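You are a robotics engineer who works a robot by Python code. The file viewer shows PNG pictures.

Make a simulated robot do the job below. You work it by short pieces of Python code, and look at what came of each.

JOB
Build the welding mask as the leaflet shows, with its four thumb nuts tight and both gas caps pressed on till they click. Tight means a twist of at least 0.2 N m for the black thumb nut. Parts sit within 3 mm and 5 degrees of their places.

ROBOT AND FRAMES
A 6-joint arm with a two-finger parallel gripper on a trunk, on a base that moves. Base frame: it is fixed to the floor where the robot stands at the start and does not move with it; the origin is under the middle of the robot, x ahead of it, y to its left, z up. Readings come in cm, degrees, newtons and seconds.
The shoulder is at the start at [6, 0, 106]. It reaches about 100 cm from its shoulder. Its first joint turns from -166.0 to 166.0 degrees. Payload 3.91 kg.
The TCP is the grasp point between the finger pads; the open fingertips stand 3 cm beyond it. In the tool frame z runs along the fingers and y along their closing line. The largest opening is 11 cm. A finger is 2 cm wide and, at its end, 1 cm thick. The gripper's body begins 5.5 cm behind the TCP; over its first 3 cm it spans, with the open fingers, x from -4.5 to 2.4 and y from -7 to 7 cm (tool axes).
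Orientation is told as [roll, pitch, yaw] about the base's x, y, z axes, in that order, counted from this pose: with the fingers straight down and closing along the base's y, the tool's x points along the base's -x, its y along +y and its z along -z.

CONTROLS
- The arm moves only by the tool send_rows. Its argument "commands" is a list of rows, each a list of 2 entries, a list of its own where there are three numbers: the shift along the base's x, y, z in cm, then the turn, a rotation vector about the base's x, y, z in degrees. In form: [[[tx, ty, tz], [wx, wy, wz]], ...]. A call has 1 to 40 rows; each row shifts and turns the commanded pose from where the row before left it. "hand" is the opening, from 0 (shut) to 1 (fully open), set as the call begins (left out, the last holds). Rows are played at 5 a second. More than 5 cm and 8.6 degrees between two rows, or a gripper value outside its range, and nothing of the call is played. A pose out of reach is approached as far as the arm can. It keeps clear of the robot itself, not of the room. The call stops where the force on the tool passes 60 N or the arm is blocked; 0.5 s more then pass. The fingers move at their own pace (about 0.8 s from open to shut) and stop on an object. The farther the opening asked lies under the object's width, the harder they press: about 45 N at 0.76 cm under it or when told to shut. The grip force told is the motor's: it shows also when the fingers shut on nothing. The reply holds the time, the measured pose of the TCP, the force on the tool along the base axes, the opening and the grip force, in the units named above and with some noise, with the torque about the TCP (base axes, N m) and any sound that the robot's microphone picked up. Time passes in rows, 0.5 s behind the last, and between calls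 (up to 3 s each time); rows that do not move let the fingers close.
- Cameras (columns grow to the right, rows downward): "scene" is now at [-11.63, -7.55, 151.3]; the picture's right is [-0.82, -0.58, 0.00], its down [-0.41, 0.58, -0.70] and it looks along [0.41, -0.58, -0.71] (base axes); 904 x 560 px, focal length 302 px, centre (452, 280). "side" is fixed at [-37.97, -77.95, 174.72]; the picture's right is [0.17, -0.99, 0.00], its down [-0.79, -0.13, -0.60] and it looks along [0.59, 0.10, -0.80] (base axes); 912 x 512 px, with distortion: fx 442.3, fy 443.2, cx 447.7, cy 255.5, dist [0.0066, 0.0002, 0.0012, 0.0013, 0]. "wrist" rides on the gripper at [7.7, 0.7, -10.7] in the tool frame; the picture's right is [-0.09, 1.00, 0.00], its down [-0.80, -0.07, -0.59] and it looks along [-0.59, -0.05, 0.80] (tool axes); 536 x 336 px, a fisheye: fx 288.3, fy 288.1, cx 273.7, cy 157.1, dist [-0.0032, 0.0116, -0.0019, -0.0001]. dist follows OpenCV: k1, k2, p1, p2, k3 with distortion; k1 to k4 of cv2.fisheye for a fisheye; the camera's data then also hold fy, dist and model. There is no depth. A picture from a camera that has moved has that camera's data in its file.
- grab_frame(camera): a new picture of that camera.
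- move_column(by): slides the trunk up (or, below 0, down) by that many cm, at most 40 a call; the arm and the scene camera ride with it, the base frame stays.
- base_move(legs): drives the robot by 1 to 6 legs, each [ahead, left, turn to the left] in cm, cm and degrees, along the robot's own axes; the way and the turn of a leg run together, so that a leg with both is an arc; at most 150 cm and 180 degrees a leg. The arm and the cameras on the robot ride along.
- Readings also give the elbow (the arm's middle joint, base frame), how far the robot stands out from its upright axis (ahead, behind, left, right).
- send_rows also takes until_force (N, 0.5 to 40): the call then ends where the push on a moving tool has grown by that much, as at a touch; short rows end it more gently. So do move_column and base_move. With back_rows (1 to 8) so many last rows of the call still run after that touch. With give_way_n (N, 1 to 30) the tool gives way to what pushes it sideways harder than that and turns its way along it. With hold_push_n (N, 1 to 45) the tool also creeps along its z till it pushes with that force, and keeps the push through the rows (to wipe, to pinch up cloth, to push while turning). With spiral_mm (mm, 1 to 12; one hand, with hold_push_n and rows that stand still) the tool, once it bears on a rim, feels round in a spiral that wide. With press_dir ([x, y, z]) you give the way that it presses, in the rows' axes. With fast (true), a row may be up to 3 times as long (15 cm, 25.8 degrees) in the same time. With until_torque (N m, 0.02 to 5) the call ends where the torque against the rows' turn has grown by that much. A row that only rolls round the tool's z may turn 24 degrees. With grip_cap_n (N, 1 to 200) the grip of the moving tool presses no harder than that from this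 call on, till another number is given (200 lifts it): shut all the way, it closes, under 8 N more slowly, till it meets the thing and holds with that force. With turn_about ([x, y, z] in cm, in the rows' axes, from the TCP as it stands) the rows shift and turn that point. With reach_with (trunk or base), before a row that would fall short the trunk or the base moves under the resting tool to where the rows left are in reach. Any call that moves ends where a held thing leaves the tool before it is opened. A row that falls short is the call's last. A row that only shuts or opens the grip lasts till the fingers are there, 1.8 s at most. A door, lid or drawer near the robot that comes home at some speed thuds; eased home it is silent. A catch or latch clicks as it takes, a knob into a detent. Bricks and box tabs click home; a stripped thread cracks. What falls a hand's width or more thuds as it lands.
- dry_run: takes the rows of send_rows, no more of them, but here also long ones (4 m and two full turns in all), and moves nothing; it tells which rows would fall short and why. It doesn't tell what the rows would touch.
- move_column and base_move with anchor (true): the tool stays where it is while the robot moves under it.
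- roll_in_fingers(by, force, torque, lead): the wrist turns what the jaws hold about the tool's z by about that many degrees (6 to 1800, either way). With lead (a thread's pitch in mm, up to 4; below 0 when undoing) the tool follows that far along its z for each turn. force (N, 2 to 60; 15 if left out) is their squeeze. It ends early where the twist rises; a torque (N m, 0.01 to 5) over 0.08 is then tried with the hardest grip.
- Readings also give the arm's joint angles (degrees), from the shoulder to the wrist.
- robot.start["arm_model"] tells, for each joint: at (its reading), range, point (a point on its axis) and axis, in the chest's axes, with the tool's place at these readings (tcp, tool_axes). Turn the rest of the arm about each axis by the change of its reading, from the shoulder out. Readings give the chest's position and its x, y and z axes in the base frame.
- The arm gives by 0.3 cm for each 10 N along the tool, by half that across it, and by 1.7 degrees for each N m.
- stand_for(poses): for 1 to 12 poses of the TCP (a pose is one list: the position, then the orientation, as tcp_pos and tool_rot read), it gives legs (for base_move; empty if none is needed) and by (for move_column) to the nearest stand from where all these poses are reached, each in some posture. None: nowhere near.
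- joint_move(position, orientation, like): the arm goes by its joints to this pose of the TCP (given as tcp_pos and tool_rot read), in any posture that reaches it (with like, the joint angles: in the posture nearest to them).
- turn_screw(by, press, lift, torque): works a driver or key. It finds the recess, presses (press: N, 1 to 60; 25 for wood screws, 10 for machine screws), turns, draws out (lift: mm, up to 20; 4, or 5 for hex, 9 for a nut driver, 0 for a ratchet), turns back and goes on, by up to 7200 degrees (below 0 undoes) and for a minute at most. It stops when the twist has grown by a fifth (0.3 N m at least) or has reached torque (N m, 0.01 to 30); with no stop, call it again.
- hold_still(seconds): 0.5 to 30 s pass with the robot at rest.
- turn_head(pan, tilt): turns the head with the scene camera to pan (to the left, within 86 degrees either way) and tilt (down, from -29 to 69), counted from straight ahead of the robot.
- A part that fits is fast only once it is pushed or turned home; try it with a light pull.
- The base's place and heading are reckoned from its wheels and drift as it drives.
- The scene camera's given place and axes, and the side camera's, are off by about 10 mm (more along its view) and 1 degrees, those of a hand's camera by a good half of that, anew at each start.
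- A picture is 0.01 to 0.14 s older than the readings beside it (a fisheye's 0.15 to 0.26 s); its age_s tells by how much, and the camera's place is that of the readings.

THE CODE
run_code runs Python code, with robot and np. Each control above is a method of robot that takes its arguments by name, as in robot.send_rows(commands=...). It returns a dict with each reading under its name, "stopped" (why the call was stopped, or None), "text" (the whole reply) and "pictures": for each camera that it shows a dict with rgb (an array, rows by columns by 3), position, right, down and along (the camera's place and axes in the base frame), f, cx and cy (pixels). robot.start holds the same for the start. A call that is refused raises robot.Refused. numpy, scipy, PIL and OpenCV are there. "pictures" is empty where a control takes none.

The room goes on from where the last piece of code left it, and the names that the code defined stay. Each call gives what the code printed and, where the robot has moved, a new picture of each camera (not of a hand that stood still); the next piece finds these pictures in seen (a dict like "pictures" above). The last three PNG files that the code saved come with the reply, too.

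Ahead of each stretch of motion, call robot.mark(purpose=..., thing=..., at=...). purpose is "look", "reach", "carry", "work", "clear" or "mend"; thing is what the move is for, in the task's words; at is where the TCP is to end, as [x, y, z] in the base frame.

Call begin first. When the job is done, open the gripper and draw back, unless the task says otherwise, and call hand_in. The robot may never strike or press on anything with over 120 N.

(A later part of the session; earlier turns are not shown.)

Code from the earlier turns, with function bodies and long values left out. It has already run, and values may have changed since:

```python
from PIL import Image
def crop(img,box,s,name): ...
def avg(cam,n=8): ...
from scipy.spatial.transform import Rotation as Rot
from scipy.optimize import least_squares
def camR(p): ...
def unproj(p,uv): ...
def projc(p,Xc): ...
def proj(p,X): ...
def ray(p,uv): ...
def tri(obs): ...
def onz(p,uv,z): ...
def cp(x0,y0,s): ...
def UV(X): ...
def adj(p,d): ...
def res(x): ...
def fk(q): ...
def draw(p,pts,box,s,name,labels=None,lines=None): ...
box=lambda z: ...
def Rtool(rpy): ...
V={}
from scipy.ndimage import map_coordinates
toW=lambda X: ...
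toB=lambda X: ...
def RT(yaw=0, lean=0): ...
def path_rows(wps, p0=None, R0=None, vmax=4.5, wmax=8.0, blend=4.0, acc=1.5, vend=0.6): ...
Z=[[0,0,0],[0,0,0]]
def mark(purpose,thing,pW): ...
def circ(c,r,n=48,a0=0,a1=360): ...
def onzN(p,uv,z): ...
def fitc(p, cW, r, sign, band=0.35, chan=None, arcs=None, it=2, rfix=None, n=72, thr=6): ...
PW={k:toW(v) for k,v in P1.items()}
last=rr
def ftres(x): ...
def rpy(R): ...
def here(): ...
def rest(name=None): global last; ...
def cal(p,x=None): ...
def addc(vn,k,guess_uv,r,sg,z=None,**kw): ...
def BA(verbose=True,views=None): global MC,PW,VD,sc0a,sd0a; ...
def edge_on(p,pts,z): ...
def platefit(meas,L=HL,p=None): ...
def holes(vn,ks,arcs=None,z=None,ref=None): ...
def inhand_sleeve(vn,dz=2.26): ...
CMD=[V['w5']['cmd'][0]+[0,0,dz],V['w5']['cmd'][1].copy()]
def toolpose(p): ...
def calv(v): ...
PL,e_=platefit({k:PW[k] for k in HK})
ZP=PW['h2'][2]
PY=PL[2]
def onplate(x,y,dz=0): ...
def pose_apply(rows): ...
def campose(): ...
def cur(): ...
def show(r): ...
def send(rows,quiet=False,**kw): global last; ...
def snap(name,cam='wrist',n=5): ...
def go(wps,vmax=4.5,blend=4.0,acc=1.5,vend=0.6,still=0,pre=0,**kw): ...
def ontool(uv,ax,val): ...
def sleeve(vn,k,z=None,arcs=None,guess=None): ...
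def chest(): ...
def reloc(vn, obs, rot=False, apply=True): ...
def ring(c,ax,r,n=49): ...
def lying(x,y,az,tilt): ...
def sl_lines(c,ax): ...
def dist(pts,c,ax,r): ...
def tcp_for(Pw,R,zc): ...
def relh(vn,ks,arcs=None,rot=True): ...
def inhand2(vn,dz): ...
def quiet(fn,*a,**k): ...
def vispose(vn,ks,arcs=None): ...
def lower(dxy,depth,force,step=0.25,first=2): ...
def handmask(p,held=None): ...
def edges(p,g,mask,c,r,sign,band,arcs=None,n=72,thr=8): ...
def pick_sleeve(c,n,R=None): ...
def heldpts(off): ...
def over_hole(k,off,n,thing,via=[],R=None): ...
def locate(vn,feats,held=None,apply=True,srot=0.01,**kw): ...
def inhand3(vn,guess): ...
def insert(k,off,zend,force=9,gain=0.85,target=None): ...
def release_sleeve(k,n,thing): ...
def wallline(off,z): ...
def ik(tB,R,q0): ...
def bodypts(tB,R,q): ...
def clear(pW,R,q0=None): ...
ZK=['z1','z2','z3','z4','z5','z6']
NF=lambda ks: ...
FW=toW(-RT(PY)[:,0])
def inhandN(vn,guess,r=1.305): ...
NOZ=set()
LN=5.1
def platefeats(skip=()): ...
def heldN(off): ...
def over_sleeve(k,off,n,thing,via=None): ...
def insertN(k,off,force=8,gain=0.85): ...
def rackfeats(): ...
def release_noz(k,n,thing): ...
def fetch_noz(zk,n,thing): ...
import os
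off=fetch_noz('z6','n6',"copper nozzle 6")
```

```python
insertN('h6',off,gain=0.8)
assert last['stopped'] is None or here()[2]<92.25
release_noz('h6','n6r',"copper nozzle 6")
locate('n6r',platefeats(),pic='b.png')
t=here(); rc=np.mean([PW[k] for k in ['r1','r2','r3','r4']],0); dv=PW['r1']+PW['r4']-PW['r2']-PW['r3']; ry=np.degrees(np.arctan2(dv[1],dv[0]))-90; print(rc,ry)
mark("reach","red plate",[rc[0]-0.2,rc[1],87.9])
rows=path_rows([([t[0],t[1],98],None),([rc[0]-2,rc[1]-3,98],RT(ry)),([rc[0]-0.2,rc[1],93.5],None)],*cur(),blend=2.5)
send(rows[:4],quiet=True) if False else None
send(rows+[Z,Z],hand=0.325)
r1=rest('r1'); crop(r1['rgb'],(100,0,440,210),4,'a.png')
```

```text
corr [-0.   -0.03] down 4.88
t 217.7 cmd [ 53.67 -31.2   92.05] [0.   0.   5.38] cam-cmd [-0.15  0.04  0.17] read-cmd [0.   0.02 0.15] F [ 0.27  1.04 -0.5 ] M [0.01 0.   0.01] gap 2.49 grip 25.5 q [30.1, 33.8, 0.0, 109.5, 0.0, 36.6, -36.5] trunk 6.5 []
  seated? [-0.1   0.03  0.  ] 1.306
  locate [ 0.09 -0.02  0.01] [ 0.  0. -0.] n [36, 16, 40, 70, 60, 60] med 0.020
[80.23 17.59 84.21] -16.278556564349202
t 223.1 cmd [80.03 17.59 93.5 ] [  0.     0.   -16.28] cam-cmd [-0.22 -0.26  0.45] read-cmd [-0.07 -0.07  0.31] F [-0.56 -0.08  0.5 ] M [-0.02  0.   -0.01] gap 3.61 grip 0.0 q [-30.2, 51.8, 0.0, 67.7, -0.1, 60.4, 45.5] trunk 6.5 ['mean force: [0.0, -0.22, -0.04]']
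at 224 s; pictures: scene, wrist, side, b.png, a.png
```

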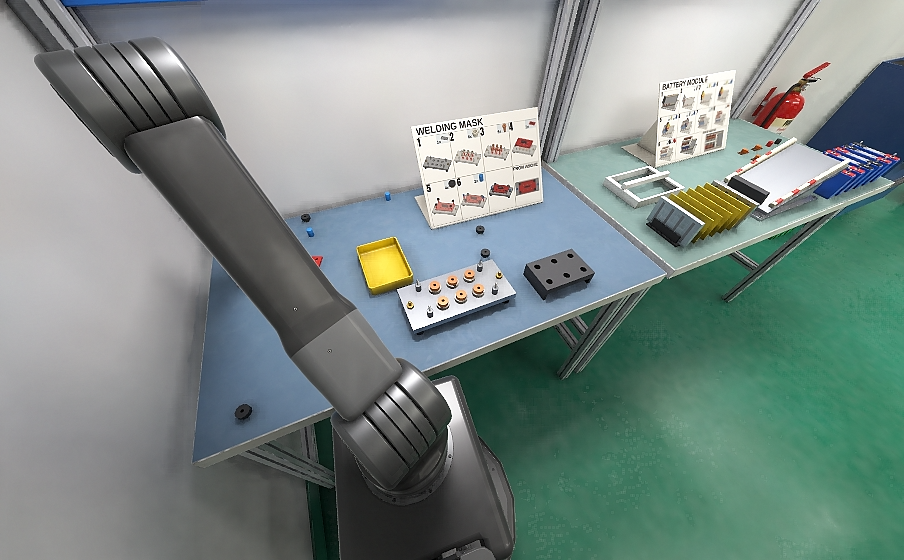

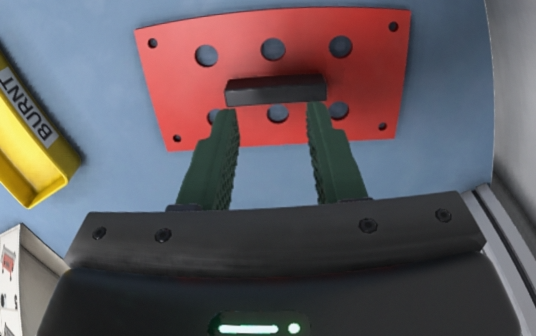

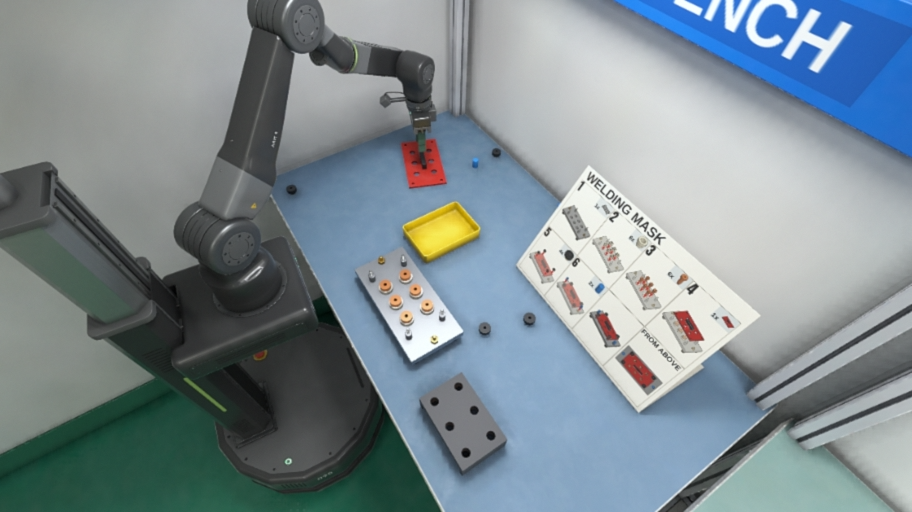

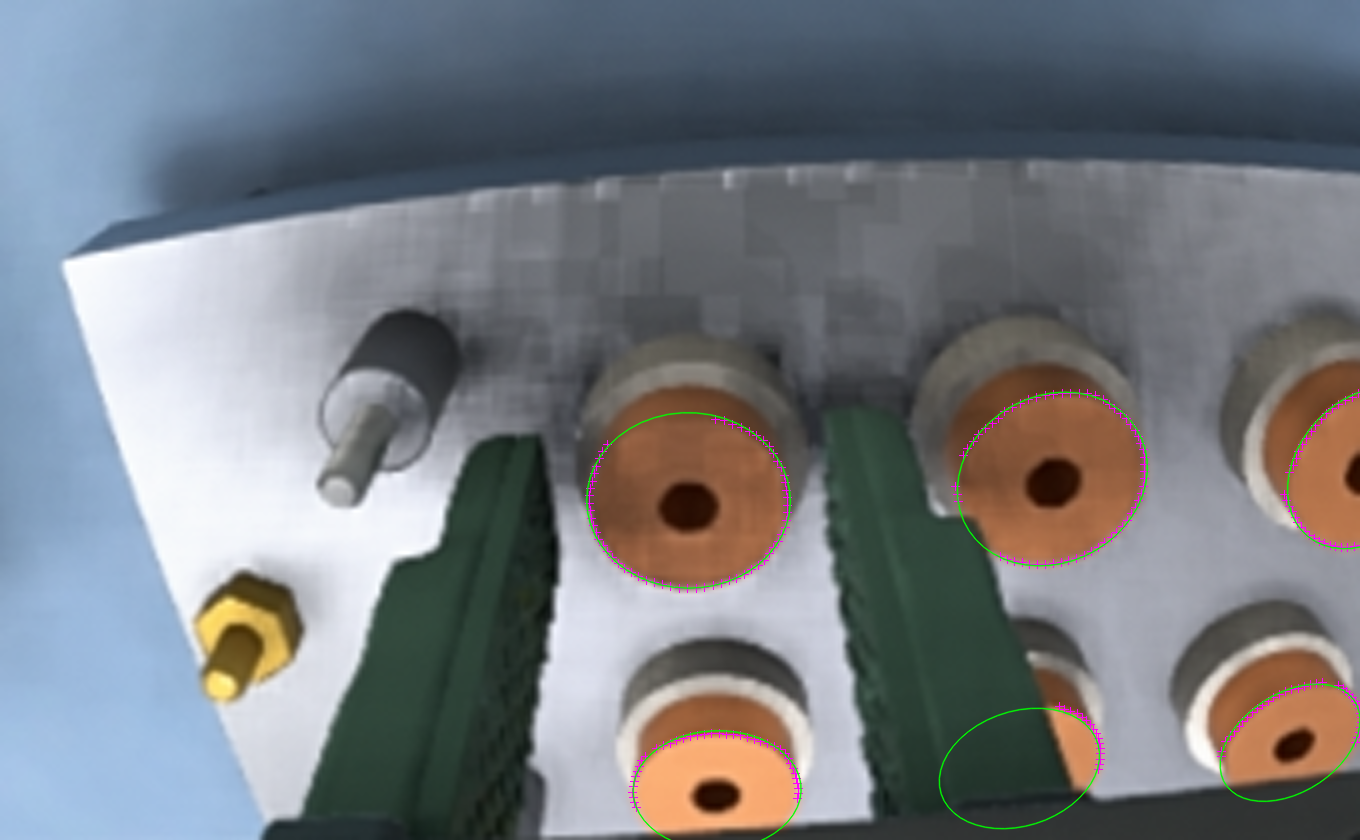

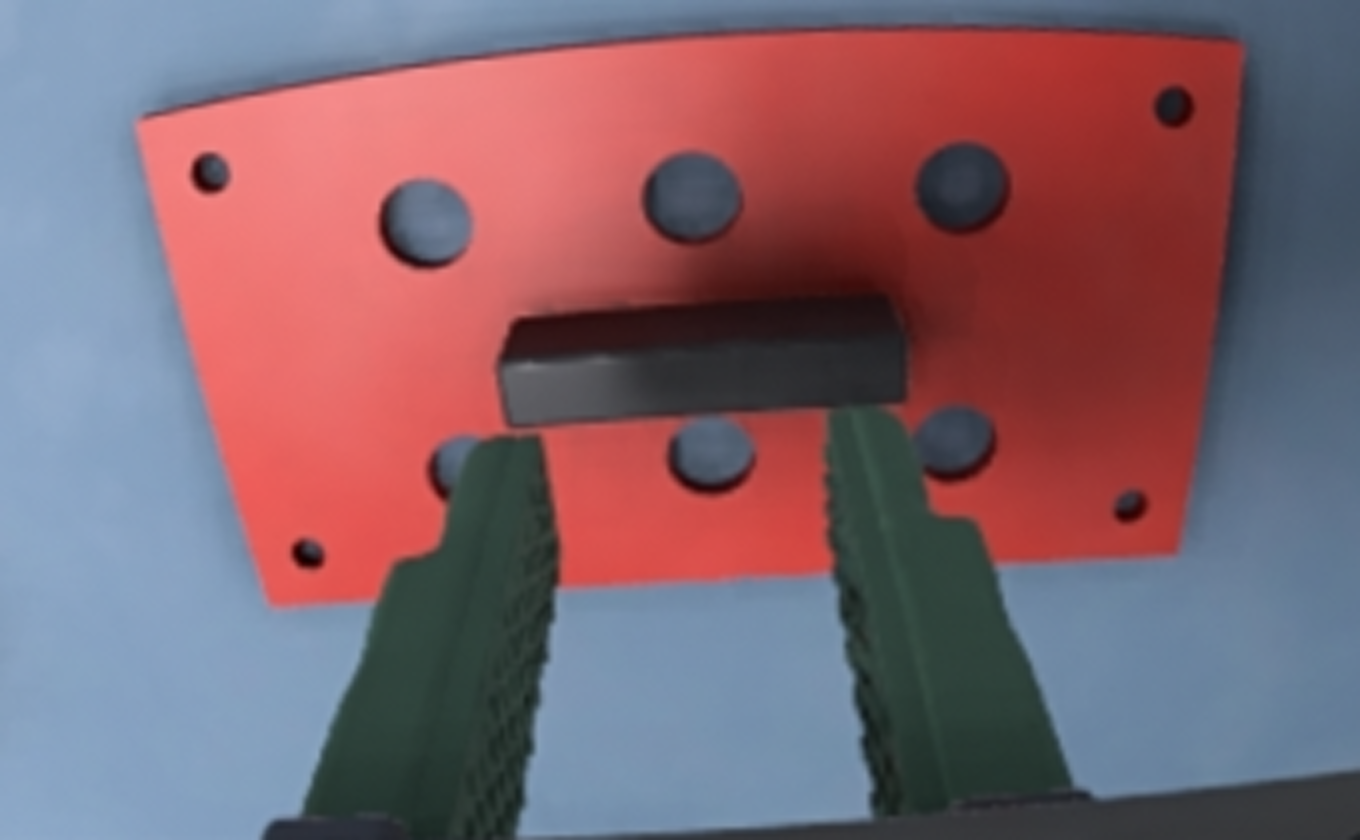

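```python
p=cal(r1); e=cp(100,0,4); CH=[1,-0.2,-0.2]
big={(-1,-1):(426,223),(-1,0):(692,197),(-1,1):(963,186),(1,0):(711,453)}; small={(-1,-1):(210,172),(-1,1):(1173,106),(1,-1):(308,553),(1,1):(1129,505)}
M={};Lc={}
for k,q in big.items():
    f=fitc(p,toW(onz(p,e(*q),84.2)),0.82,-1,chan=CH,band=0.25); M[('b',)+k]=f['c']; Lc[('b',)+k]=(2.6*k[0],4.8*k[1]); print(k,f['c'],round(f['r'],3),round(f['rms'],3))
for k,q in small.items():
    f=fitc(p,toW(onz(p,e(*q),84.2)),0.36,-1,chan=CH,band=0.2); M[('s',)+k]=f['c']; Lc[('s',)+k]=(4.2*k[0],8.7*k[1]); print(k,f['c'],round(f['r'],3),round(f['rms'],3))
x,er=platefit(M,Lc); print(x,er)
o=toW(p['position']); zr=o[2]+(84.2-o[2])/x[3]; cR=o+(np.array([x[0],x[1],84.2])-o)/x[3]; print(cR)
def loc2(X,c,a):
    d=X-c; cs,sn=np.cos(np.radians(a)),np.sin(np.radians(a)); return np.array([cs*d[0]+sn*d[1],-sn*d[0]+cs*d[1],d[2]])
print('corners',[loc2(toW(onz(p,e(*q),zr)),cR,x[2]) for q in [(136,122),(1245,42),(272,607),(1179,553)]])
print('base',[loc2(toW(onz(p,e(*q),zr)),cR,x[2]) for q in [(514,320),(890,296)]])
for hh in [1.8,2.0,2.2]: print(hh,[loc2(toW(onz(p,e(*q),zr+hh)),cR,x[2]) for q in [(498,365),(908,340),(508,428),(906,403)]])
```

```text
(-1, -1) [76.63 13.86 84.2 ] 0.851 0.004
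(-1, 0) [78.   18.38 84.2 ] 0.847 0.004
(-1, 1) [79.38 22.92 84.2 ] 0.839 0.005
(1, 0) [82.92 16.89 84.2 ] 0.837 0.01
(-1, -1) [74.   10.64 84.2 ] 0.376 0.005
(-1, 1) [79.   27.07 84.2 ] 0.367 0.002
(1, -1) [81.91  8.23 84.2 ] 0.354 0.007
(1, 1) [86.93 24.64 84.2 ] 0.363 0.007
[ 80.46  17.64 -16.95   0.99] 0.015100136635751937
[80.56 17.6  83.93]
corners [array([-5.45, -9.97,  0.  ]), array([-5.52, 10.03,  0.  ]), array([ 5.48, -9.94,  0.  ]), array([ 5.43, 10.03,  0.  ])]
base [array([-0.57, -3.44,  0.  ]), array([-0.57,  3.47,  0.  ])]
1.8 [array([-0.44, -3.49,  1.8 ]), array([-0.42,  3.52,  1.8 ]), array([ 0.78, -3.49,  1.8 ]), array([0.78, 3.5 , 1.8 ])]
2.0 [array([-0.52, -3.44,  2.  ]), array([-0.5 ,  3.48,  2.  ]), array([ 0.69, -3.45,  2.  ]), array([0.68, 3.47, 2.  ])]
2.2 [array([-0.6, -3.4,  2.2]), array([-0.59,  3.45,  2.2 ]), array([ 0.59, -3.41,  2.2 ]), array([0.58, 3.43, 2.2 ])]
at 224 s; pictures: none, as the robot has not moved
```

```python
ry=x[2]; Rr=RT(ry); g=np.array([cR[0],cR[1],87.7])-0.18*toW(-Rr[:,0])
go([(g+[0,0,3.5],Rr),(g,None)],vmax=1.2,acc=0.5,vend=0.4,blend=1,hand=0.76,pre=1)
assert last['finger_gap']>8
send([Z,Z,Z],hand=0.0,grip_cap_n=38)
r2=snap('r2')
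RFE=[((2.6*i,4.8*j),0.85) for i in (-1,1) for j in (-1,0,1)]+[((4.2*i,8.7*j),0.37) for i in (-1,1) for j in (-1,1)]
def redfit(vn,x0,pic=None,tilt=True,band=0.35):
    # pose of the red plate in W: centre, yaw, roll, pitch
    p=cal(V[vn]); g=p['rgb'].astype(np.float32)@np.array([1,-0.8,-0.2],np.float32); mask=handmask(V[vn]); x=np.array(x0,float)
    def frame(x): return x[:3],Rot.from_euler('xyz',[x[4],x[5],x[3]],degrees=True).as_matrix()
    for b_ in [band,0.18,0.12]:
        c,R=frame(x); Es=[]
        for (u,v),r in RFE:
            cc=c+R@[u,v,0]; Es.append(edges(p,g,mask,cc,r,-1,min(b_,0.8*r),thr=12))
        def res(x):
            c,R=frame(x); o=toW(p['position']); out=[]
            for ((u,v),r),E in zip(RFE,Es):
                if len(E)<5: continue
                d=toW(unproj(p,E)@camR(p).T); X=o+d*(((c-o)@R[:,2])/(d@R[:,2]))[:,None]; L=(X-c)@R
                out.append((np.hypot(L[:,0]-u,L[:,1]-v)-r)/0.02)
            return np.concatenate(out+[x[4:]/(3 if tilt else 0.001)])
        s=least_squares(res,x,loss='cauchy'); x=s.x
    print('  red',x,'n',[len(E) for E in Es],'med %.3f'%(np.median(abs(s.fun))*0.02))
    if pic:
        c,R=frame(x); draw(p,np.concatenate([onzN(p,E,c[2]) for E in Es if len(E)]),(0,0,536,215),3,pic,lines=[toB(c+(circ([u,v,0],r))@R.T) for (u,v),r in RFE])
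    return x
xr=redfit('r2',[*cR,ry,0,0],'a.png',tilt=False); print(xr[:3]-here(),xr[3]-ry)
```

```text
t 226.0 cmd [80.39 17.66 87.7 ] [  0.     0.   -16.95] cam-cmd [-0.15 -0.12  0.19] read-cmd [-0.12 -0.1   0.02] F [-0.6  0.2 -0.2] M [0.01 0.   0.  ] gap 8.36 grip 0.1 q [-30.2, 57.5, 0.0, 67.9, -0.2, 54.8, 46.0] trunk 6.5 []
t 227.4 cmd [80.39 17.66 87.7 ] [  0.     0.   -16.95] cam-cmd [-0.23 -0.11  0.06] read-cmd [-0.16 -0.07  0.01] F [0.2 0.1 0.3] M [0.06 0.05 0.04] gap 6.97 grip 35.1 q [-30.2, 57.4, 0.0, 68.2, -0.2, 54.4, 46.5] trunk 6.5 ['mean force: [0.01, -0.4, 0.53]']
  red [ 80.57  17.59  84.24 -16.69   0.     0.  ] n [72, 59, 70, 25, 49, 4, 72, 72, 0, 50] med 0.007
[ 0.18 -0.07 -3.46] 0.25987805118096574
at 227 s; pictures: scene, wrist, side, a.png
```

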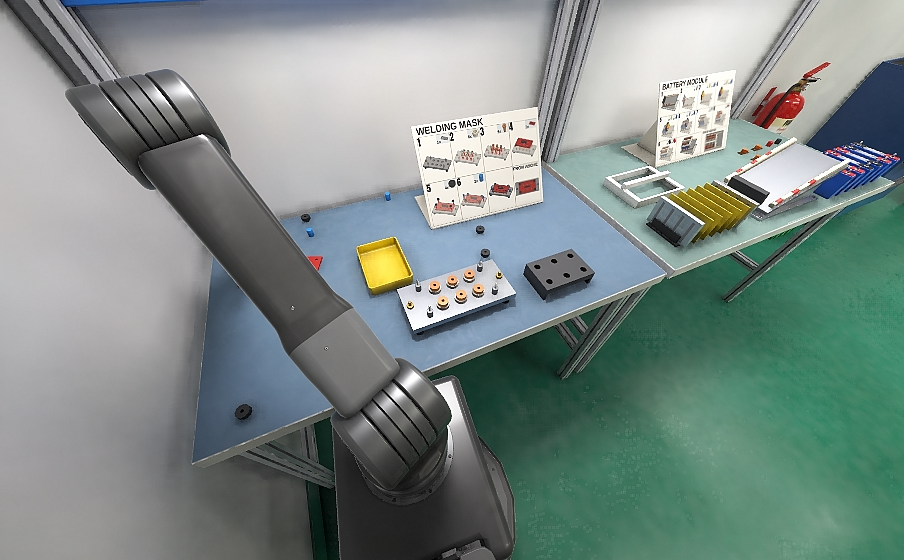

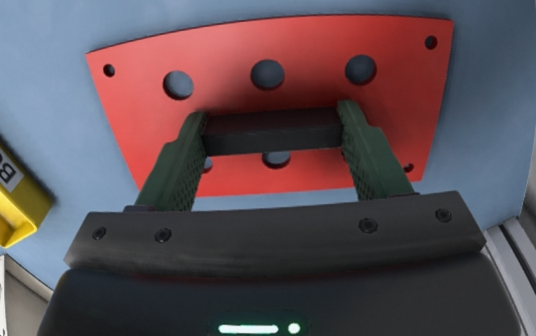

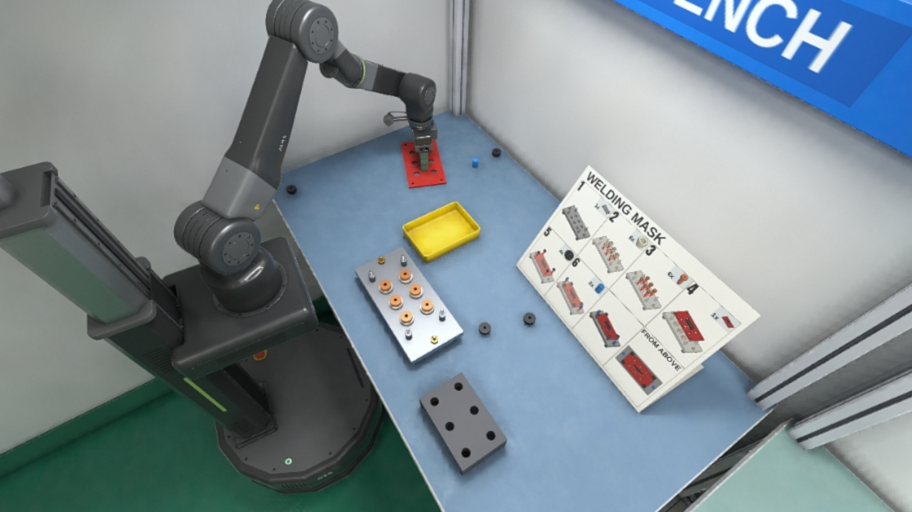

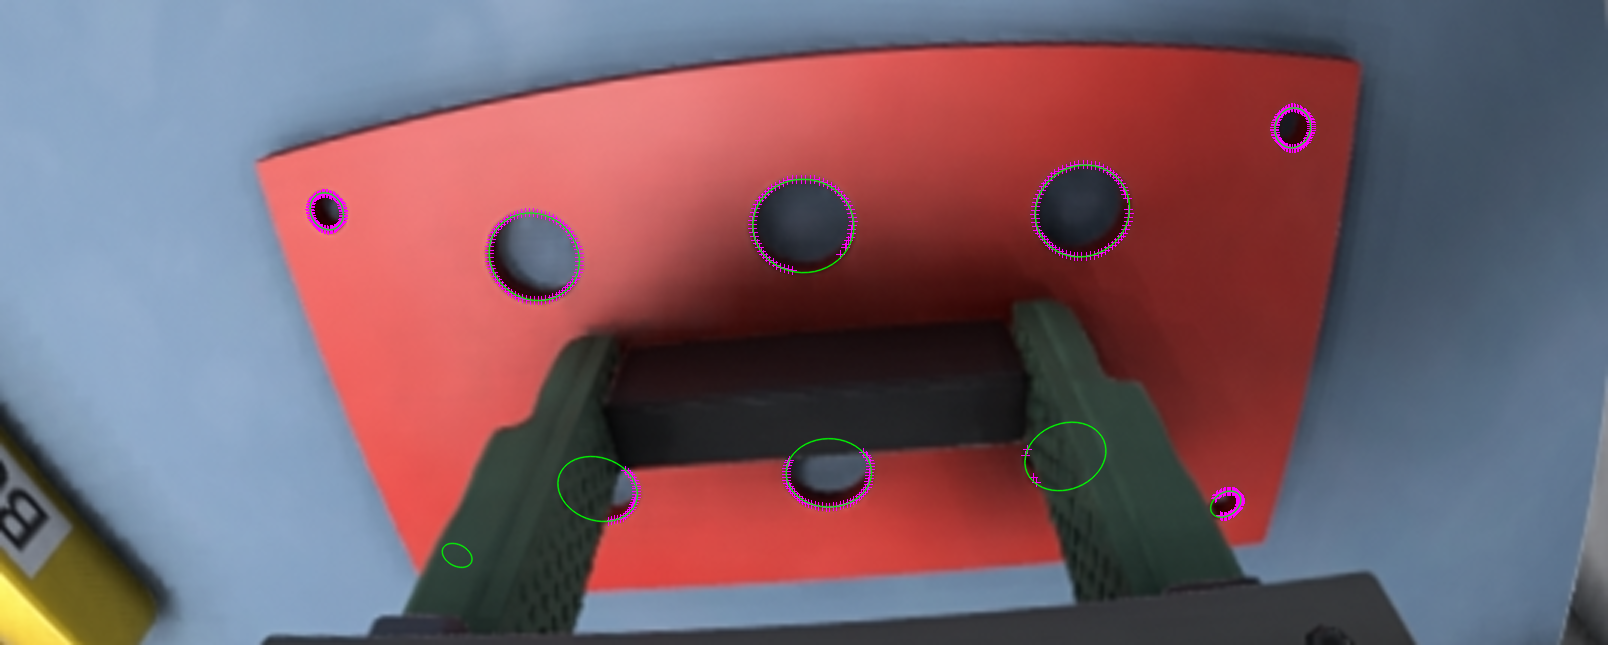

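```python
t=here(); Rp=RT(PY-0.26); c0=onplate(0,0)-0.19*FW
mark("carry","red plate",[c0[0],c0[1],93.6])
go([([t[0],t[1],99],None),([c0[0],c0[1],99],Rp),([c0[0],c0[1],96.2],None)],still=2,blend=3,vmax=3.5,acc=0.8,vend=0.4)
assert last['stopped'] is None
r3=rest('r3'); xr=redfit('r3',[*(here()+[0.19,0,-3.46]),PY,0,0]); print(xr[:3]-here())
crop(r3['rgb'],(0,0,536,215),3,'a.png')
sd=snap('sd6','side'); crop(sd['rgb'],(340,235,480,375),8,'b.png')
sc=snap('sc6','scene'); crop(sc['rgb'],(420,240,530,330),10,'c.png')
```

```text
t 233.0 cmd [ 55.69 -26.22  96.2 ] [0.   0.   5.12] cam-cmd [-0.26 -0.13  0.08] read-cmd [-0.2  -0.01 -0.01] F [-0.74 -0.33 -3.3 ] M [0.01 0.02 0.01] gap 6.97 grip 35.5 q [22.1, 27.0, 0.0, 110.2, 0.2, 42.8, -28.0] trunk 6.5 ['mean force: [0.18, -0.07, -3.68]']
  red [ 55.89 -26.22  92.72   5.48   0.2   -0.03] n [65, 55, 64, 26, 49, 6, 72, 72, 0, 52] med 0.008
[ 0.2  -0.   -3.48]
at 234 s; pictures: scene, wrist, side, a.png, b.png, c.png
```

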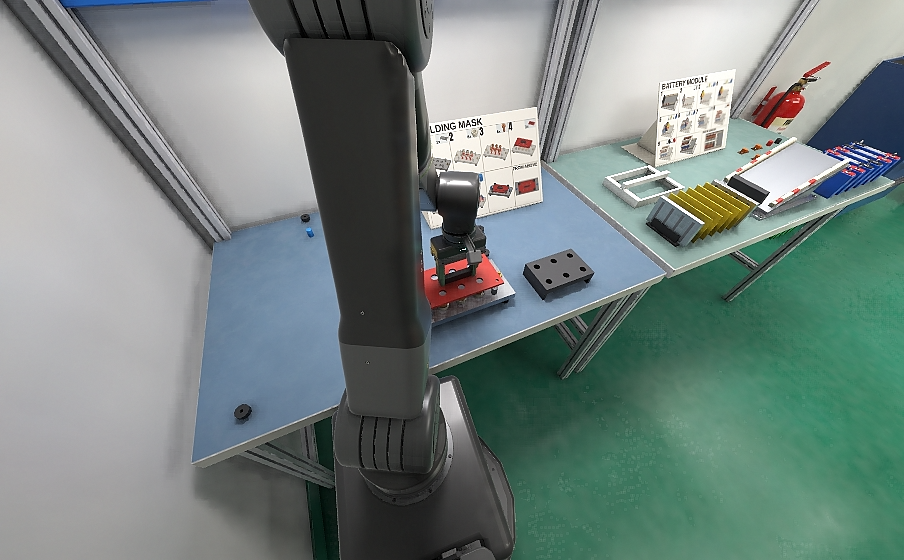

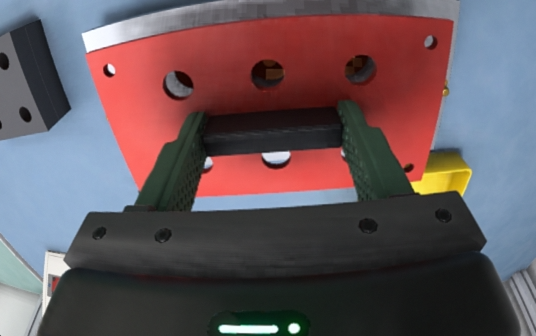

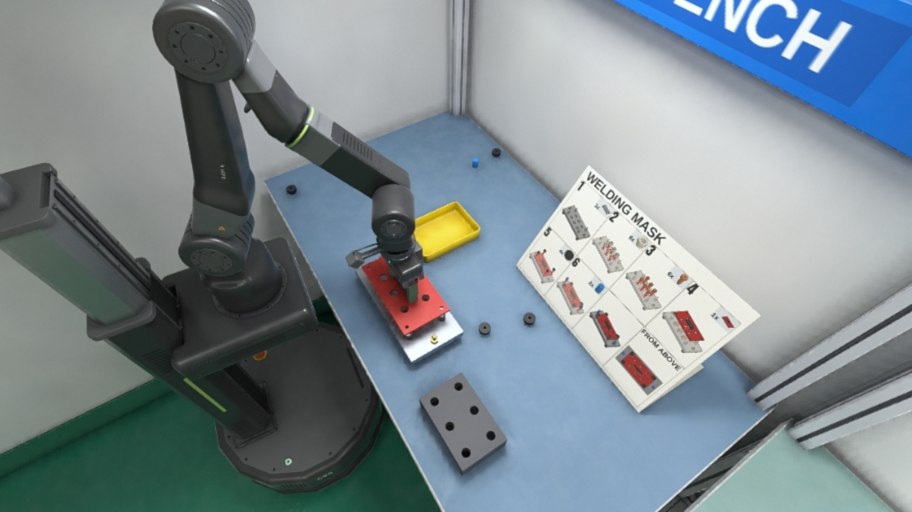

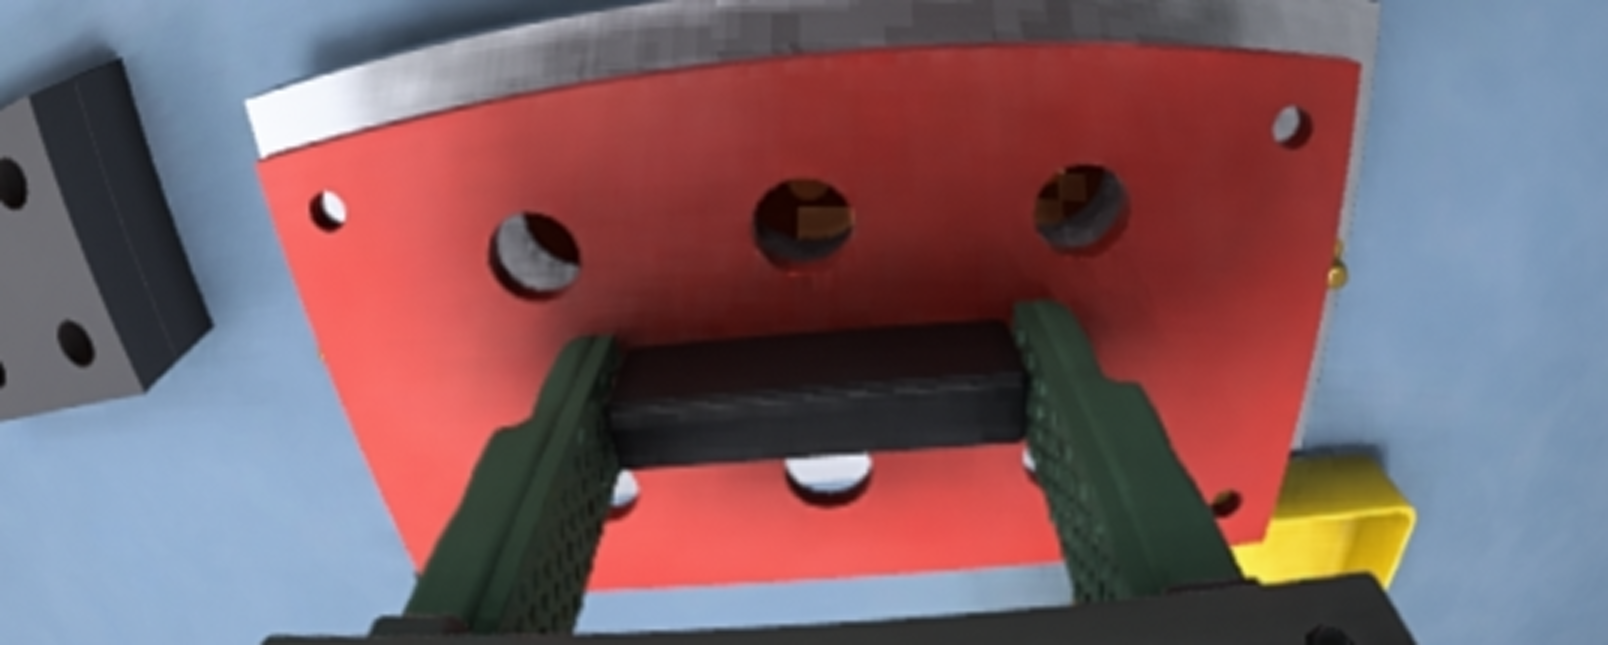

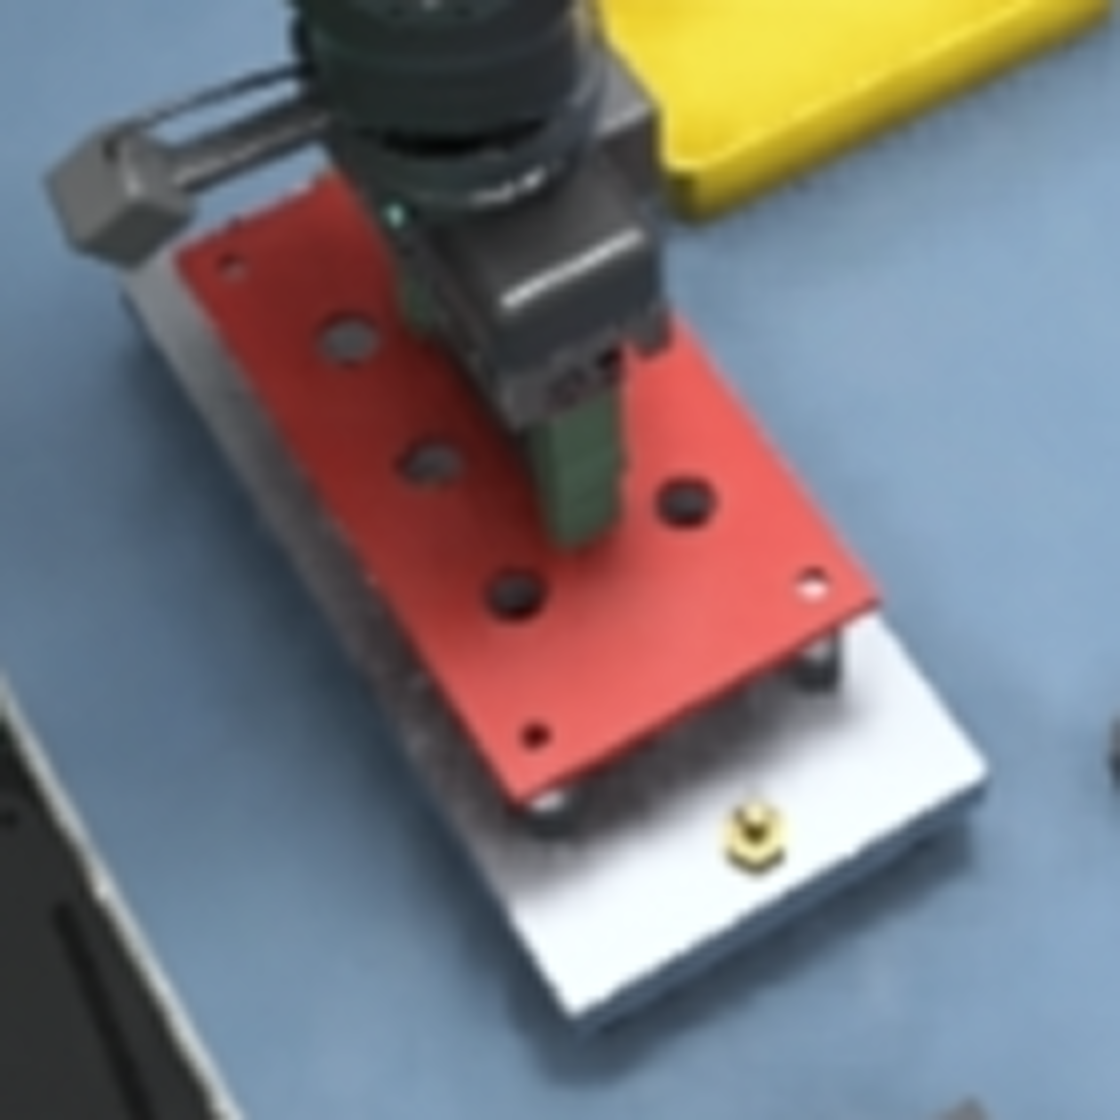

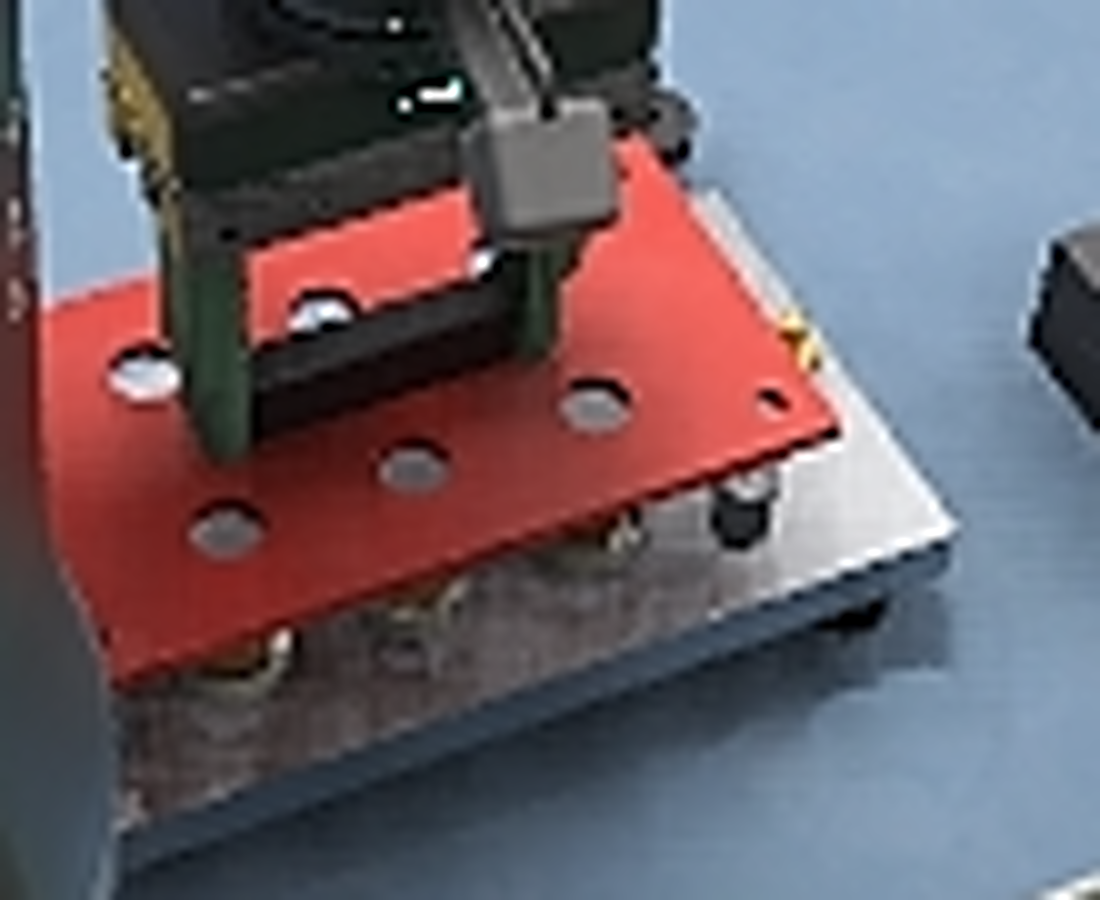

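```python
def line_edges(p,A,B,n=25,band=0.4,sign=1,chan=(1,0.3,-0.8),thr=6):
    # A,B in plate coords (x,y,dz); normal points outward (to the right of A->B)
    g=p['rgb'].astype(np.float32)@np.array(chan,np.float32); A=np.array(A,float);B=np.array(B,float); d=(B-A)/np.linalg.norm(B-A); nn=np.array([d[1],-d[0],0]); out=[]
    for s_ in np.linspace(0,1,n):
        X=np.array([onplate(*(A+(B-A)*s_+nn*u)) for u in np.linspace(-band,band,41)]); uv=proj(p,toB(X))
        if uv.min()<0.5 or uv[:,0].max()>534: continue
        v=map_coordinates(g,[uv[:,1],uv[:,0]],order=1); dv=-sign*np.convolve(np.gradient(v),np.ones(3)/3,'same'); i=np.argmax(dv)
        if i<2 or i>38: continue
        lo=hi=i
        while lo>0 and dv[lo-1]>0.3*dv[i]: lo-=1
        while hi<40 and dv[hi+1]>0.3*dv[i]: hi+=1
        if dv[lo:hi+1].sum()<thr: continue
        w_=dv[lo:hi+1]-0.3*dv[i]; out.append((w_[:,None]*uv[lo:hi+1]).sum(0)/w_.sum())
    return np.array(out).reshape(-1,2)
def toP(X): return np.array([loc2(x,onplate(0,0),PL[2]) for x in np.atleast_2d(X)])
def edgestats(vn,left=(-5,5)):
    p=cal(V[vn]); o={}
    for nm,A,B,ax_,ch,bd in [('nearR',(-6.5,-7,0),(-6.5,-13.3,0),0,(1,0.3,-0.8),0.4),('nearM',(-6.5,-2,0),(-6.5,-7,0),0,(1,0.3,-0.8),0.4),('nearL',(-6.5,13.3,0),(-6.5,7,0),0,(1,0.3,-0.8),0.4),('right',(-6.2,-13.8,0),(-5.4,-13.8,0),1,(1,0.3,-0.8),0.3),('leftN',(-2,13.8,0),(-6,13.8,0),1,(1,0,-1),0.3),('leftF',(6,13.8,0),(2.5,13.8,0),1,(1,0,-1),0.3)]:
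        E=line_edges(p,A,B,chan=ch,band=bd)
        if len(E)>3: q=toP(toW(onzN(p,E,ZP)))[:,ax_]; o[nm]=(round(float(np.median(q)),3),round(float(q.std()),2),len(q))
    return o
for vn in ['n4c','n5c','n6c','n2c','w4','r3']: print(vn,toW(V[vn]['cmd'][0]),edgestats(vn))
ims=[]
for vn in ['n5c','n2c','r3']:
    p=cal(V[vn]); u=proj(p,toB(onplate(0,12.33,1.89)))[0]; x0,y0=int(u[0])-12,int(u[1])-12
    draw(p,[toB(onplate(0,12.33,1.89))],(x0,y0,x0+25,y0+25),18,'t.png',lines=[toB(circ(onplate(0,12.33,1.89),0.3))]); ims.append(np.array(Image.open('t.png')))
os.remove('t.png'); Image.fromarray(np.hstack(ims)).save('a.png')
```

```text
n4c [ 52.81 -21.45  96.78] {'nearR': (-6.514, 0.01, 25), 'nearM': (-6.476, 0.01, 25), 'nearL': (-6.376, 0.02, 25), 'right': (-13.7, 0.01, 25), 'leftN': (13.732, 0.01, 25), 'leftF': (13.676, 0.01, 25)}
n5c [ 53.24 -26.31  97.08] {'nearR': (-6.518, 0.02, 25), 'nearM': (-6.471, 0.02, 25), 'nearL': (-6.356, 0.01, 25), 'right': (-13.729, 0.01, 25), 'leftN': (13.834, 0.01, 25), 'leftF': (13.769, 0.01, 25)}
n6c [ 53.67 -31.18  96.93] {'nearR': (-6.529, 0.02, 25), 'nearM': (-6.456, 0.02, 25), 'nearL': (-6.295, 0.02, 25), 'right': (-13.622, 0.01, 25), 'leftN': (13.806, 0.02, 25), 'leftF': (13.718, 0.01, 25)}
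n2c [ 58.2  -25.76  96.86] {'right': (-13.687, 0.0, 25), 'leftN': (13.759, 0.01, 10), 'leftF': (13.688, 0.01, 25)}
w4 [ 58.28 -25.89  96.93] {'right': (-13.813, 0.0, 20), 'leftN': (13.75, 0.01, 10), 'leftF': (13.767, 0.01, 25)}
r3 [ 55.69 -26.22  96.2 ] {'nearR': (-6.309, 0.01, 25), 'nearM': (-6.312, 0.01, 4), 'right': (-13.728, 0.0, 25), 'leftN': (13.85, 0.03, 9), 'leftF': (13.591, 0.02, 8)}
at 234 s; pictures: a.png
```

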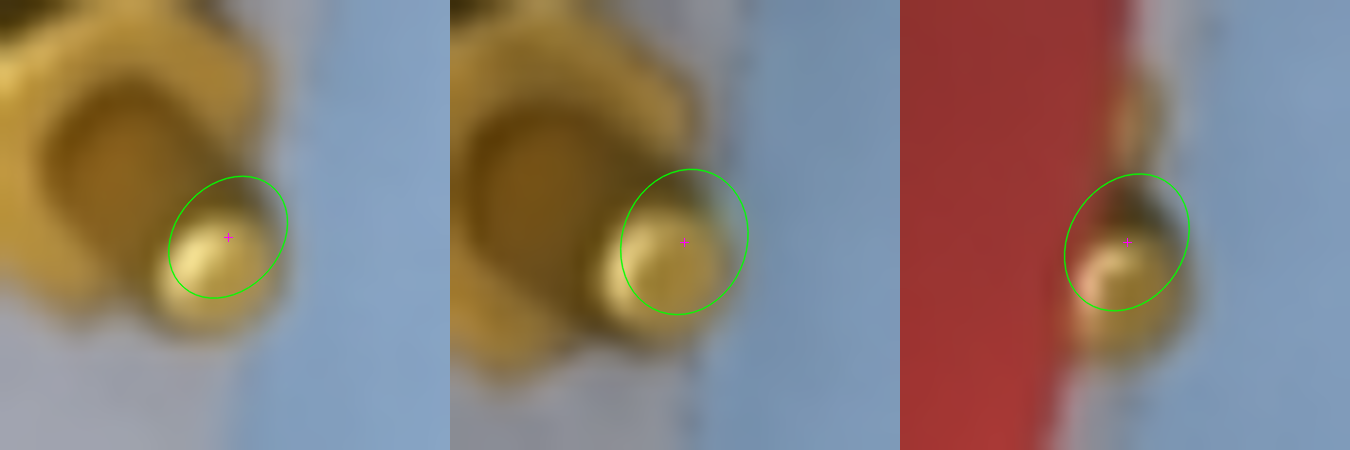

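```python
import inspect
def _locate(vn,feats,held=None,apply=True,pic=None,band=0.45,srot=0.01,syaw=0.5,lines=[],pts=[],sz=0.3,picbox=(100,0,440,210)):
    p=V[vn]; t0,R0=p['cmd']; mask=handmask(p,held); img=p['rgb'].astype(np.float32)
    def mk(x):
        q=dict(p); q['cmd']=(t0+x[:3],Rot.from_rotvec(np.radians(x[3:6])).as_matrix()@R0); return q
    x=np.zeros(6)
    for b_ in [band,0.22,0.15]:
        q=cal(mk(x)); Es=[edges(q,img@np.array(f[3] if len(f)>3 else [1/3]*3,np.float32),mask,np.array(f[0]),f[1],f[2],min(b_,f[1]*0.8)) for f in feats]
        Ls=[line_edges(q,A,B,n=nl,chan=ch,band=min(b_+0.05,bd)) for A,B,ax_,ch,bd,nl in lines]
        def res(x):
            q=cal(mk(x)); r=[(np.linalg.norm(toW(onzN(q,E,f[0][2]))[:,:2]-f[0][:2],axis=1)-f[1])/0.03 for f,E in zip(feats,Es) if len(E)]
            r+=[(toP(toW(onzN(q,E,ZP+l[0][2])))[:,l[2]]-l[0][l[2]])/0.03 for l,E in zip(lines,Ls) if len(E)]
            r=np.concatenate(r+[np.zeros(0)]); r=np.sign(r)*np.sqrt(np.log1p((r/(2 if b_==band else 1))**2))
            return np.concatenate([r]+[(proj(q,toB(X))[0]-uv)/sg for X,uv,sg in pts]+[x[:2]/0.3,x[2:3]/sz,x[3:5]/srot,x[5:]/syaw])
        s=least_squares(res,x); x=s.x
    print('  locate',toW(x[:3]),toW(x[3:]),'n',[len(E) for E in Es+Ls],'med %.3f'%(np.median(abs(s.fun))*0.03))
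    if pic: 
        q=cal(mk(x)); draw(q,np.concatenate([onzN(q,E,85) for E in Es+Ls if len(E)]),picbox,1400//(picbox[2]-picbox[0])+0,pic,lines=[toB(circ(f[0],f[1])) for f in feats]+[toB(np.array([onplate(*(np.array(l[0])*(1-u)+np.array(l[1])*u)) for u in np.linspace(0,1,12)])) for l in lines])
    if apply: p['cmd']=mk(x)['cmd']; CMD[0],CMD[1]=p['cmd'][0].copy(),p['cmd'][1].copy()
    return x
def locate(vn,feats,held=None,apply=True,yaw=False,**kw):
    R0=CMD[1].copy(); x=_locate(vn,feats,held,apply,**kw)
    if apply: CMD[1]=Rot.from_euler('z',x[5] if yaw else 0,degrees=True).as_matrix()@R0
    return x
keep=(CMD[0].copy(),CMD[1].copy()); NOZall=set(NOZ)
SPF=lambda ij=((1,1),(1,-1),(-1,1),(-1,-1)):[]
for vn,nz in [('n2c',{'h1'}),('n4c',{'h1','h2','h3'}),('n5c',{'h1','h2','h3','h4'}),('n6c',{'h1','h2','h3','h4','h5'})]:
    NOZ=nz; t=toW(V[vn]['cmd'][0])+[0.2,0,-2.4]; hp=np.r_[circ(t,1.4),circ(t-[0,0,1],1.4),circ(t-[0,0,3.8],0.85),circ(t-[0,0,LN],0.55)]
    _locate(vn,platefeats(),held=hp,band=0.25); print(vn,edgestats(vn))
    p=cal(V[vn])
    print('    rack',[ (k,(lambda f:None if f is None or f['n']<50 else (np.round(f['c'][:2]-PW[k][:2],2).tolist(),round(f['r'],2)))(fitc(p,PW[k]-[0,0,0.97],0.85,-1,band=0.5,it=3))) for k in ['z1','z4']])
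NOZ=NOZall; CMD[0],CMD[1]=keep
```

```text
locate [-0.  0.  0.] [ 0. -0.  0.] n [72, 29, 71, 43, 47, 58] med 0.014
n2c {'right': (-13.687, 0.0, 25), 'leftN': (13.759, 0.01, 10), 'leftF': (13.689, 0.01, 25)}
    rack [('z1', ([-0.06, 0.03], np.float64(0.83))), ('z4', None)]
  locate [0.02 0.01 0.  ] [ 0.   -0.   -0.14] n [39, 15, 61, 26, 30, 72] med 0.019
n4c {'nearR': (-6.529, 0.02, 25), 'nearM': (-6.478, 0.01, 25), 'nearL': (-6.342, 0.02, 25), 'right': (-13.687, 0.01, 25), 'leftN': (13.743, 0.02, 25), 'leftF': (13.672, 0.01, 25)}
    rack [('z1', ([-0.08, -0.05], np.float64(0.82))), ('z4', None)]
  locate [ 0.    0.   -0.01] [-0.  -0.  -0.1] n [36, 37, 16, 72, 28, 34] med 0.014
n5c {'nearR': (-6.534, 0.02, 25), 'nearM': (-6.479, 0.02, 25), 'nearL': (-6.338, 0.02, 25), 'right': (-13.715, 0.01, 25), 'leftN': (13.837, 0.01, 25), 'leftF': (13.756, 0.01, 25)}
    rack [('z1', ([-0.09, -0.08], np.float64(0.83))), ('z4', ([-0.07, 0.0], np.float64(0.83)))]
  locate [-0.  0. -0.] [-0.    0.   -0.02] n [68, 36, 40, 72, 72, 28] med 0.013
n6c {'nearR': (-6.531, 0.02, 25), 'nearM': (-6.457, 0.02, 25), 'nearL': (-6.292, 0.02, 25), 'right': (-13.62, 0.01, 25), 'leftN': (13.806, 0.02, 25), 'leftF': (13.717, 0.01, 25)}
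    rack [('z1', ([-0.15, 0.07], np.float64(0.83))), ('z4', ([-0.1, 0.14], np.float64(0.84)))]
at 234 s; pictures: none, as the robot has not moved
```

```python
C1=(1,0.3,-0.8);C2=(1,0,-1)
def EL(nr=-6.47,nl=-6.43,rt=-13.79,lf=13.75,full=True):
    L=[((nr,-5,0),(nr,-13.3,0),0,C1,0.45,25),((-6.2,rt,0),(-5.4 if not full else 5,rt,0),1,C1,0.35,15),((-2.5,lf,0),(-6,lf,0),1,C2,0.3,15)]
    if full: L+=[((nl,13.3,0),(nl,5,0),0,C1,0.45,25),((6,lf,0),(2.5,lf,0),1,C2,0.3,15),((6.45,-13.3,0),(6.45,-11,0),0,C1,0.4,12),((6.45,10.5,0),(6.45,13.3,0),0,C2,0.4,12)]
    return L
keep=(CMD[0].copy(),CMD[1].copy())
ims=[]
for vn in ['n5c','n4c']:
    _locate(vn,[],lines=EL(),band=0.3); print(vn,toW(V[vn]['cmd'][0]),rpy(V[vn]['cmd'][1]),edgestats(vn)); p=cal(V[vn]); row=[]
    for i,j in [(-1,-1),(1,-1),(0,-1),(-1,1),(1,1),(0,1)]:
        tp=onplate(4.2*i,8.7*j,3.81) if i else onplate(0,12.33*j,1.89); sp=onplate(4.2*i,8.7*j,2.0) if i else tp
        u=proj(p,toB((tp+sp)/2))[0]; x0,y0=int(u[0])-18,int(u[1])-18
        draw(p,[toB(tp)],(x0,y0,x0+36,y0+36),7,'t.png',lines=[toB(circ(tp,0.22 if i else 0.27))]+([toB(circ(sp,0.7))] if i else [])); row.append(np.array(Image.open('t.png')))
    ims.append(np.hstack(row))
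os.remove('t.png'); Image.fromarray(np.vstack(ims)).save('a.png')
CMD[0],CMD[1]=keep
```

```text
locate [-0.01 -0.05 -0.04] [0.   0.   0.43] n [25, 15, 15, 25, 15, 12, 0] med 0.007
n5c [ 53.24 -26.36  97.03] [0.   0.   5.71] {'nearR': (-6.478, 0.01, 25), 'nearM': (-6.465, 0.01, 25), 'nearL': (-6.433, 0.01, 25), 'right': (-13.757, 0.01, 25), 'leftN': (13.753, 0.01, 25), 'leftF': (13.739, 0.01, 25)}
  locate [-0.06 -0.01  0.05] [0.  0.  0.4] n [25, 14, 15, 25, 15, 10, 0] med 0.008
n4c [ 52.77 -21.45  96.84] [0.01 0.   5.65] {'nearR': (-6.473, 0.01, 25), 'nearM': (-6.464, 0.01, 25), 'nearL': (-6.429, 0.01, 25), 'right': (-13.762, 0.01, 25), 'leftN': (13.756, 0.01, 25), 'leftF': (13.739, 0.01, 25)}
at 234 s; pictures: a.png
```

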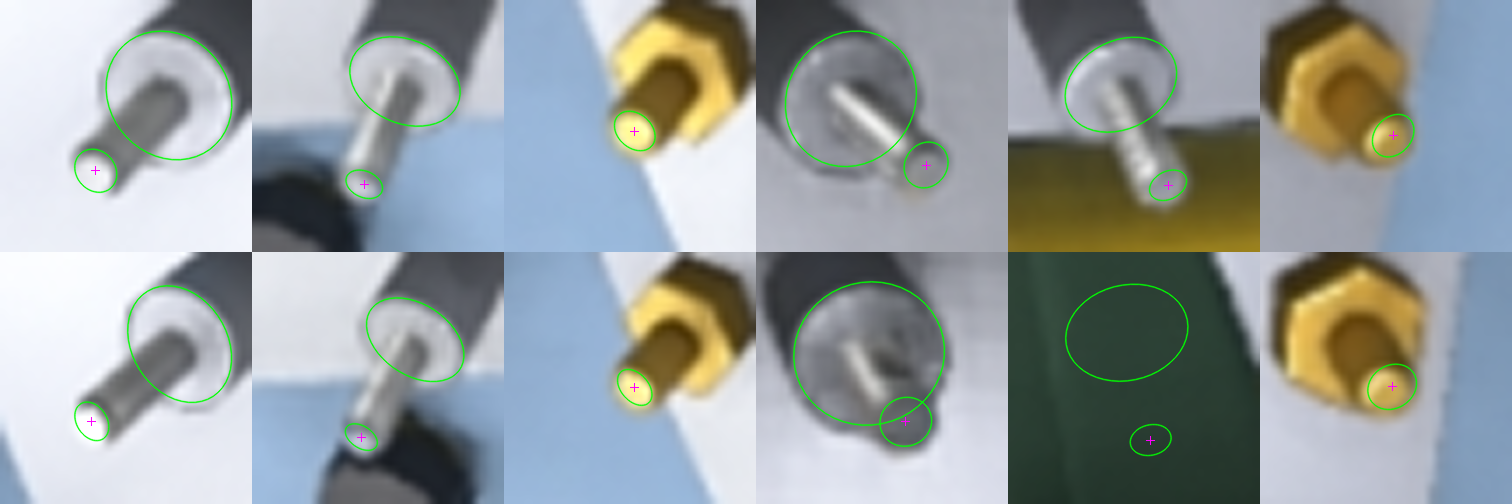

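```python
keep=(CMD[0].copy(),CMD[1].copy())
def porttip(vn,j=1,guess=(0.1,0)):
    p=cal(V[vn]); f=fitc(p,onplate(guess[0],12.33*j+guess[1],1.8),0.33,1,chan=[1,0.3,-1.3],arcs=[(-10,110)] if j>0 else [(-110,10)],band=0.25,rfix=0.33,it=3,n=144); return f
for vn in ['n5c','n4c']:
    f=porttip(vn); print(vn,toP(f['c']),f['rms'],f['n'])
pt=toP(porttip('n5c')['c'])[0]
f=porttip('r3',guess=(0.25,0)); print('r3',toP(f['c']),f['rms'],f['n'])
p=cal(V['n5c']); RH={}
for k in ['z1','z4']: RH[k]=fitc(p,PW[k]-[0,0,0.97],0.83,-1,band=0.5,it=3)['c']
CMD[0],CMD[1]=keep
L3=[((-6.478,-7,0),(-6.478,-13.3,0),0,C1,0.45,25),((-6.2,-13.757,0),(-5.5,-13.757,0),1,C1,0.3,8),((-3.5,13.755,0),(-6,13.755,0),1,C2,0.2,15)]
x1=locate('r3',[],lines=L3,pts=[(onplate(*pt),f['uv'],0.15)],apply=False,band=0.35)
x2=locate('r3',[(RH['z1'],0.83,-1)],lines=L3,pts=[(onplate(*pt),f['uv'],0.15)],apply=False,band=0.35,pic='a.png',picbox=(0,0,536,215))
```

```text
n5c [[ 0.1  12.32  1.8 ]] 0.00893980957765228 48
n4c [[ 0.06 12.27  1.8 ]] 0.012096768803366187 48
r3 [[ 0.24 12.41  1.8 ]] 0.007511115737608071 48
  locate [-0.14 -0.08 -0.03] [ 0.    0.   -0.09] n [25, 8, 15] med 0.007
  locate [-0.14 -0.06 -0.06] [ 0.   0.  -0.1] n [71, 25, 8, 15] med 0.008
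at 234 s; pictures: a.png
```

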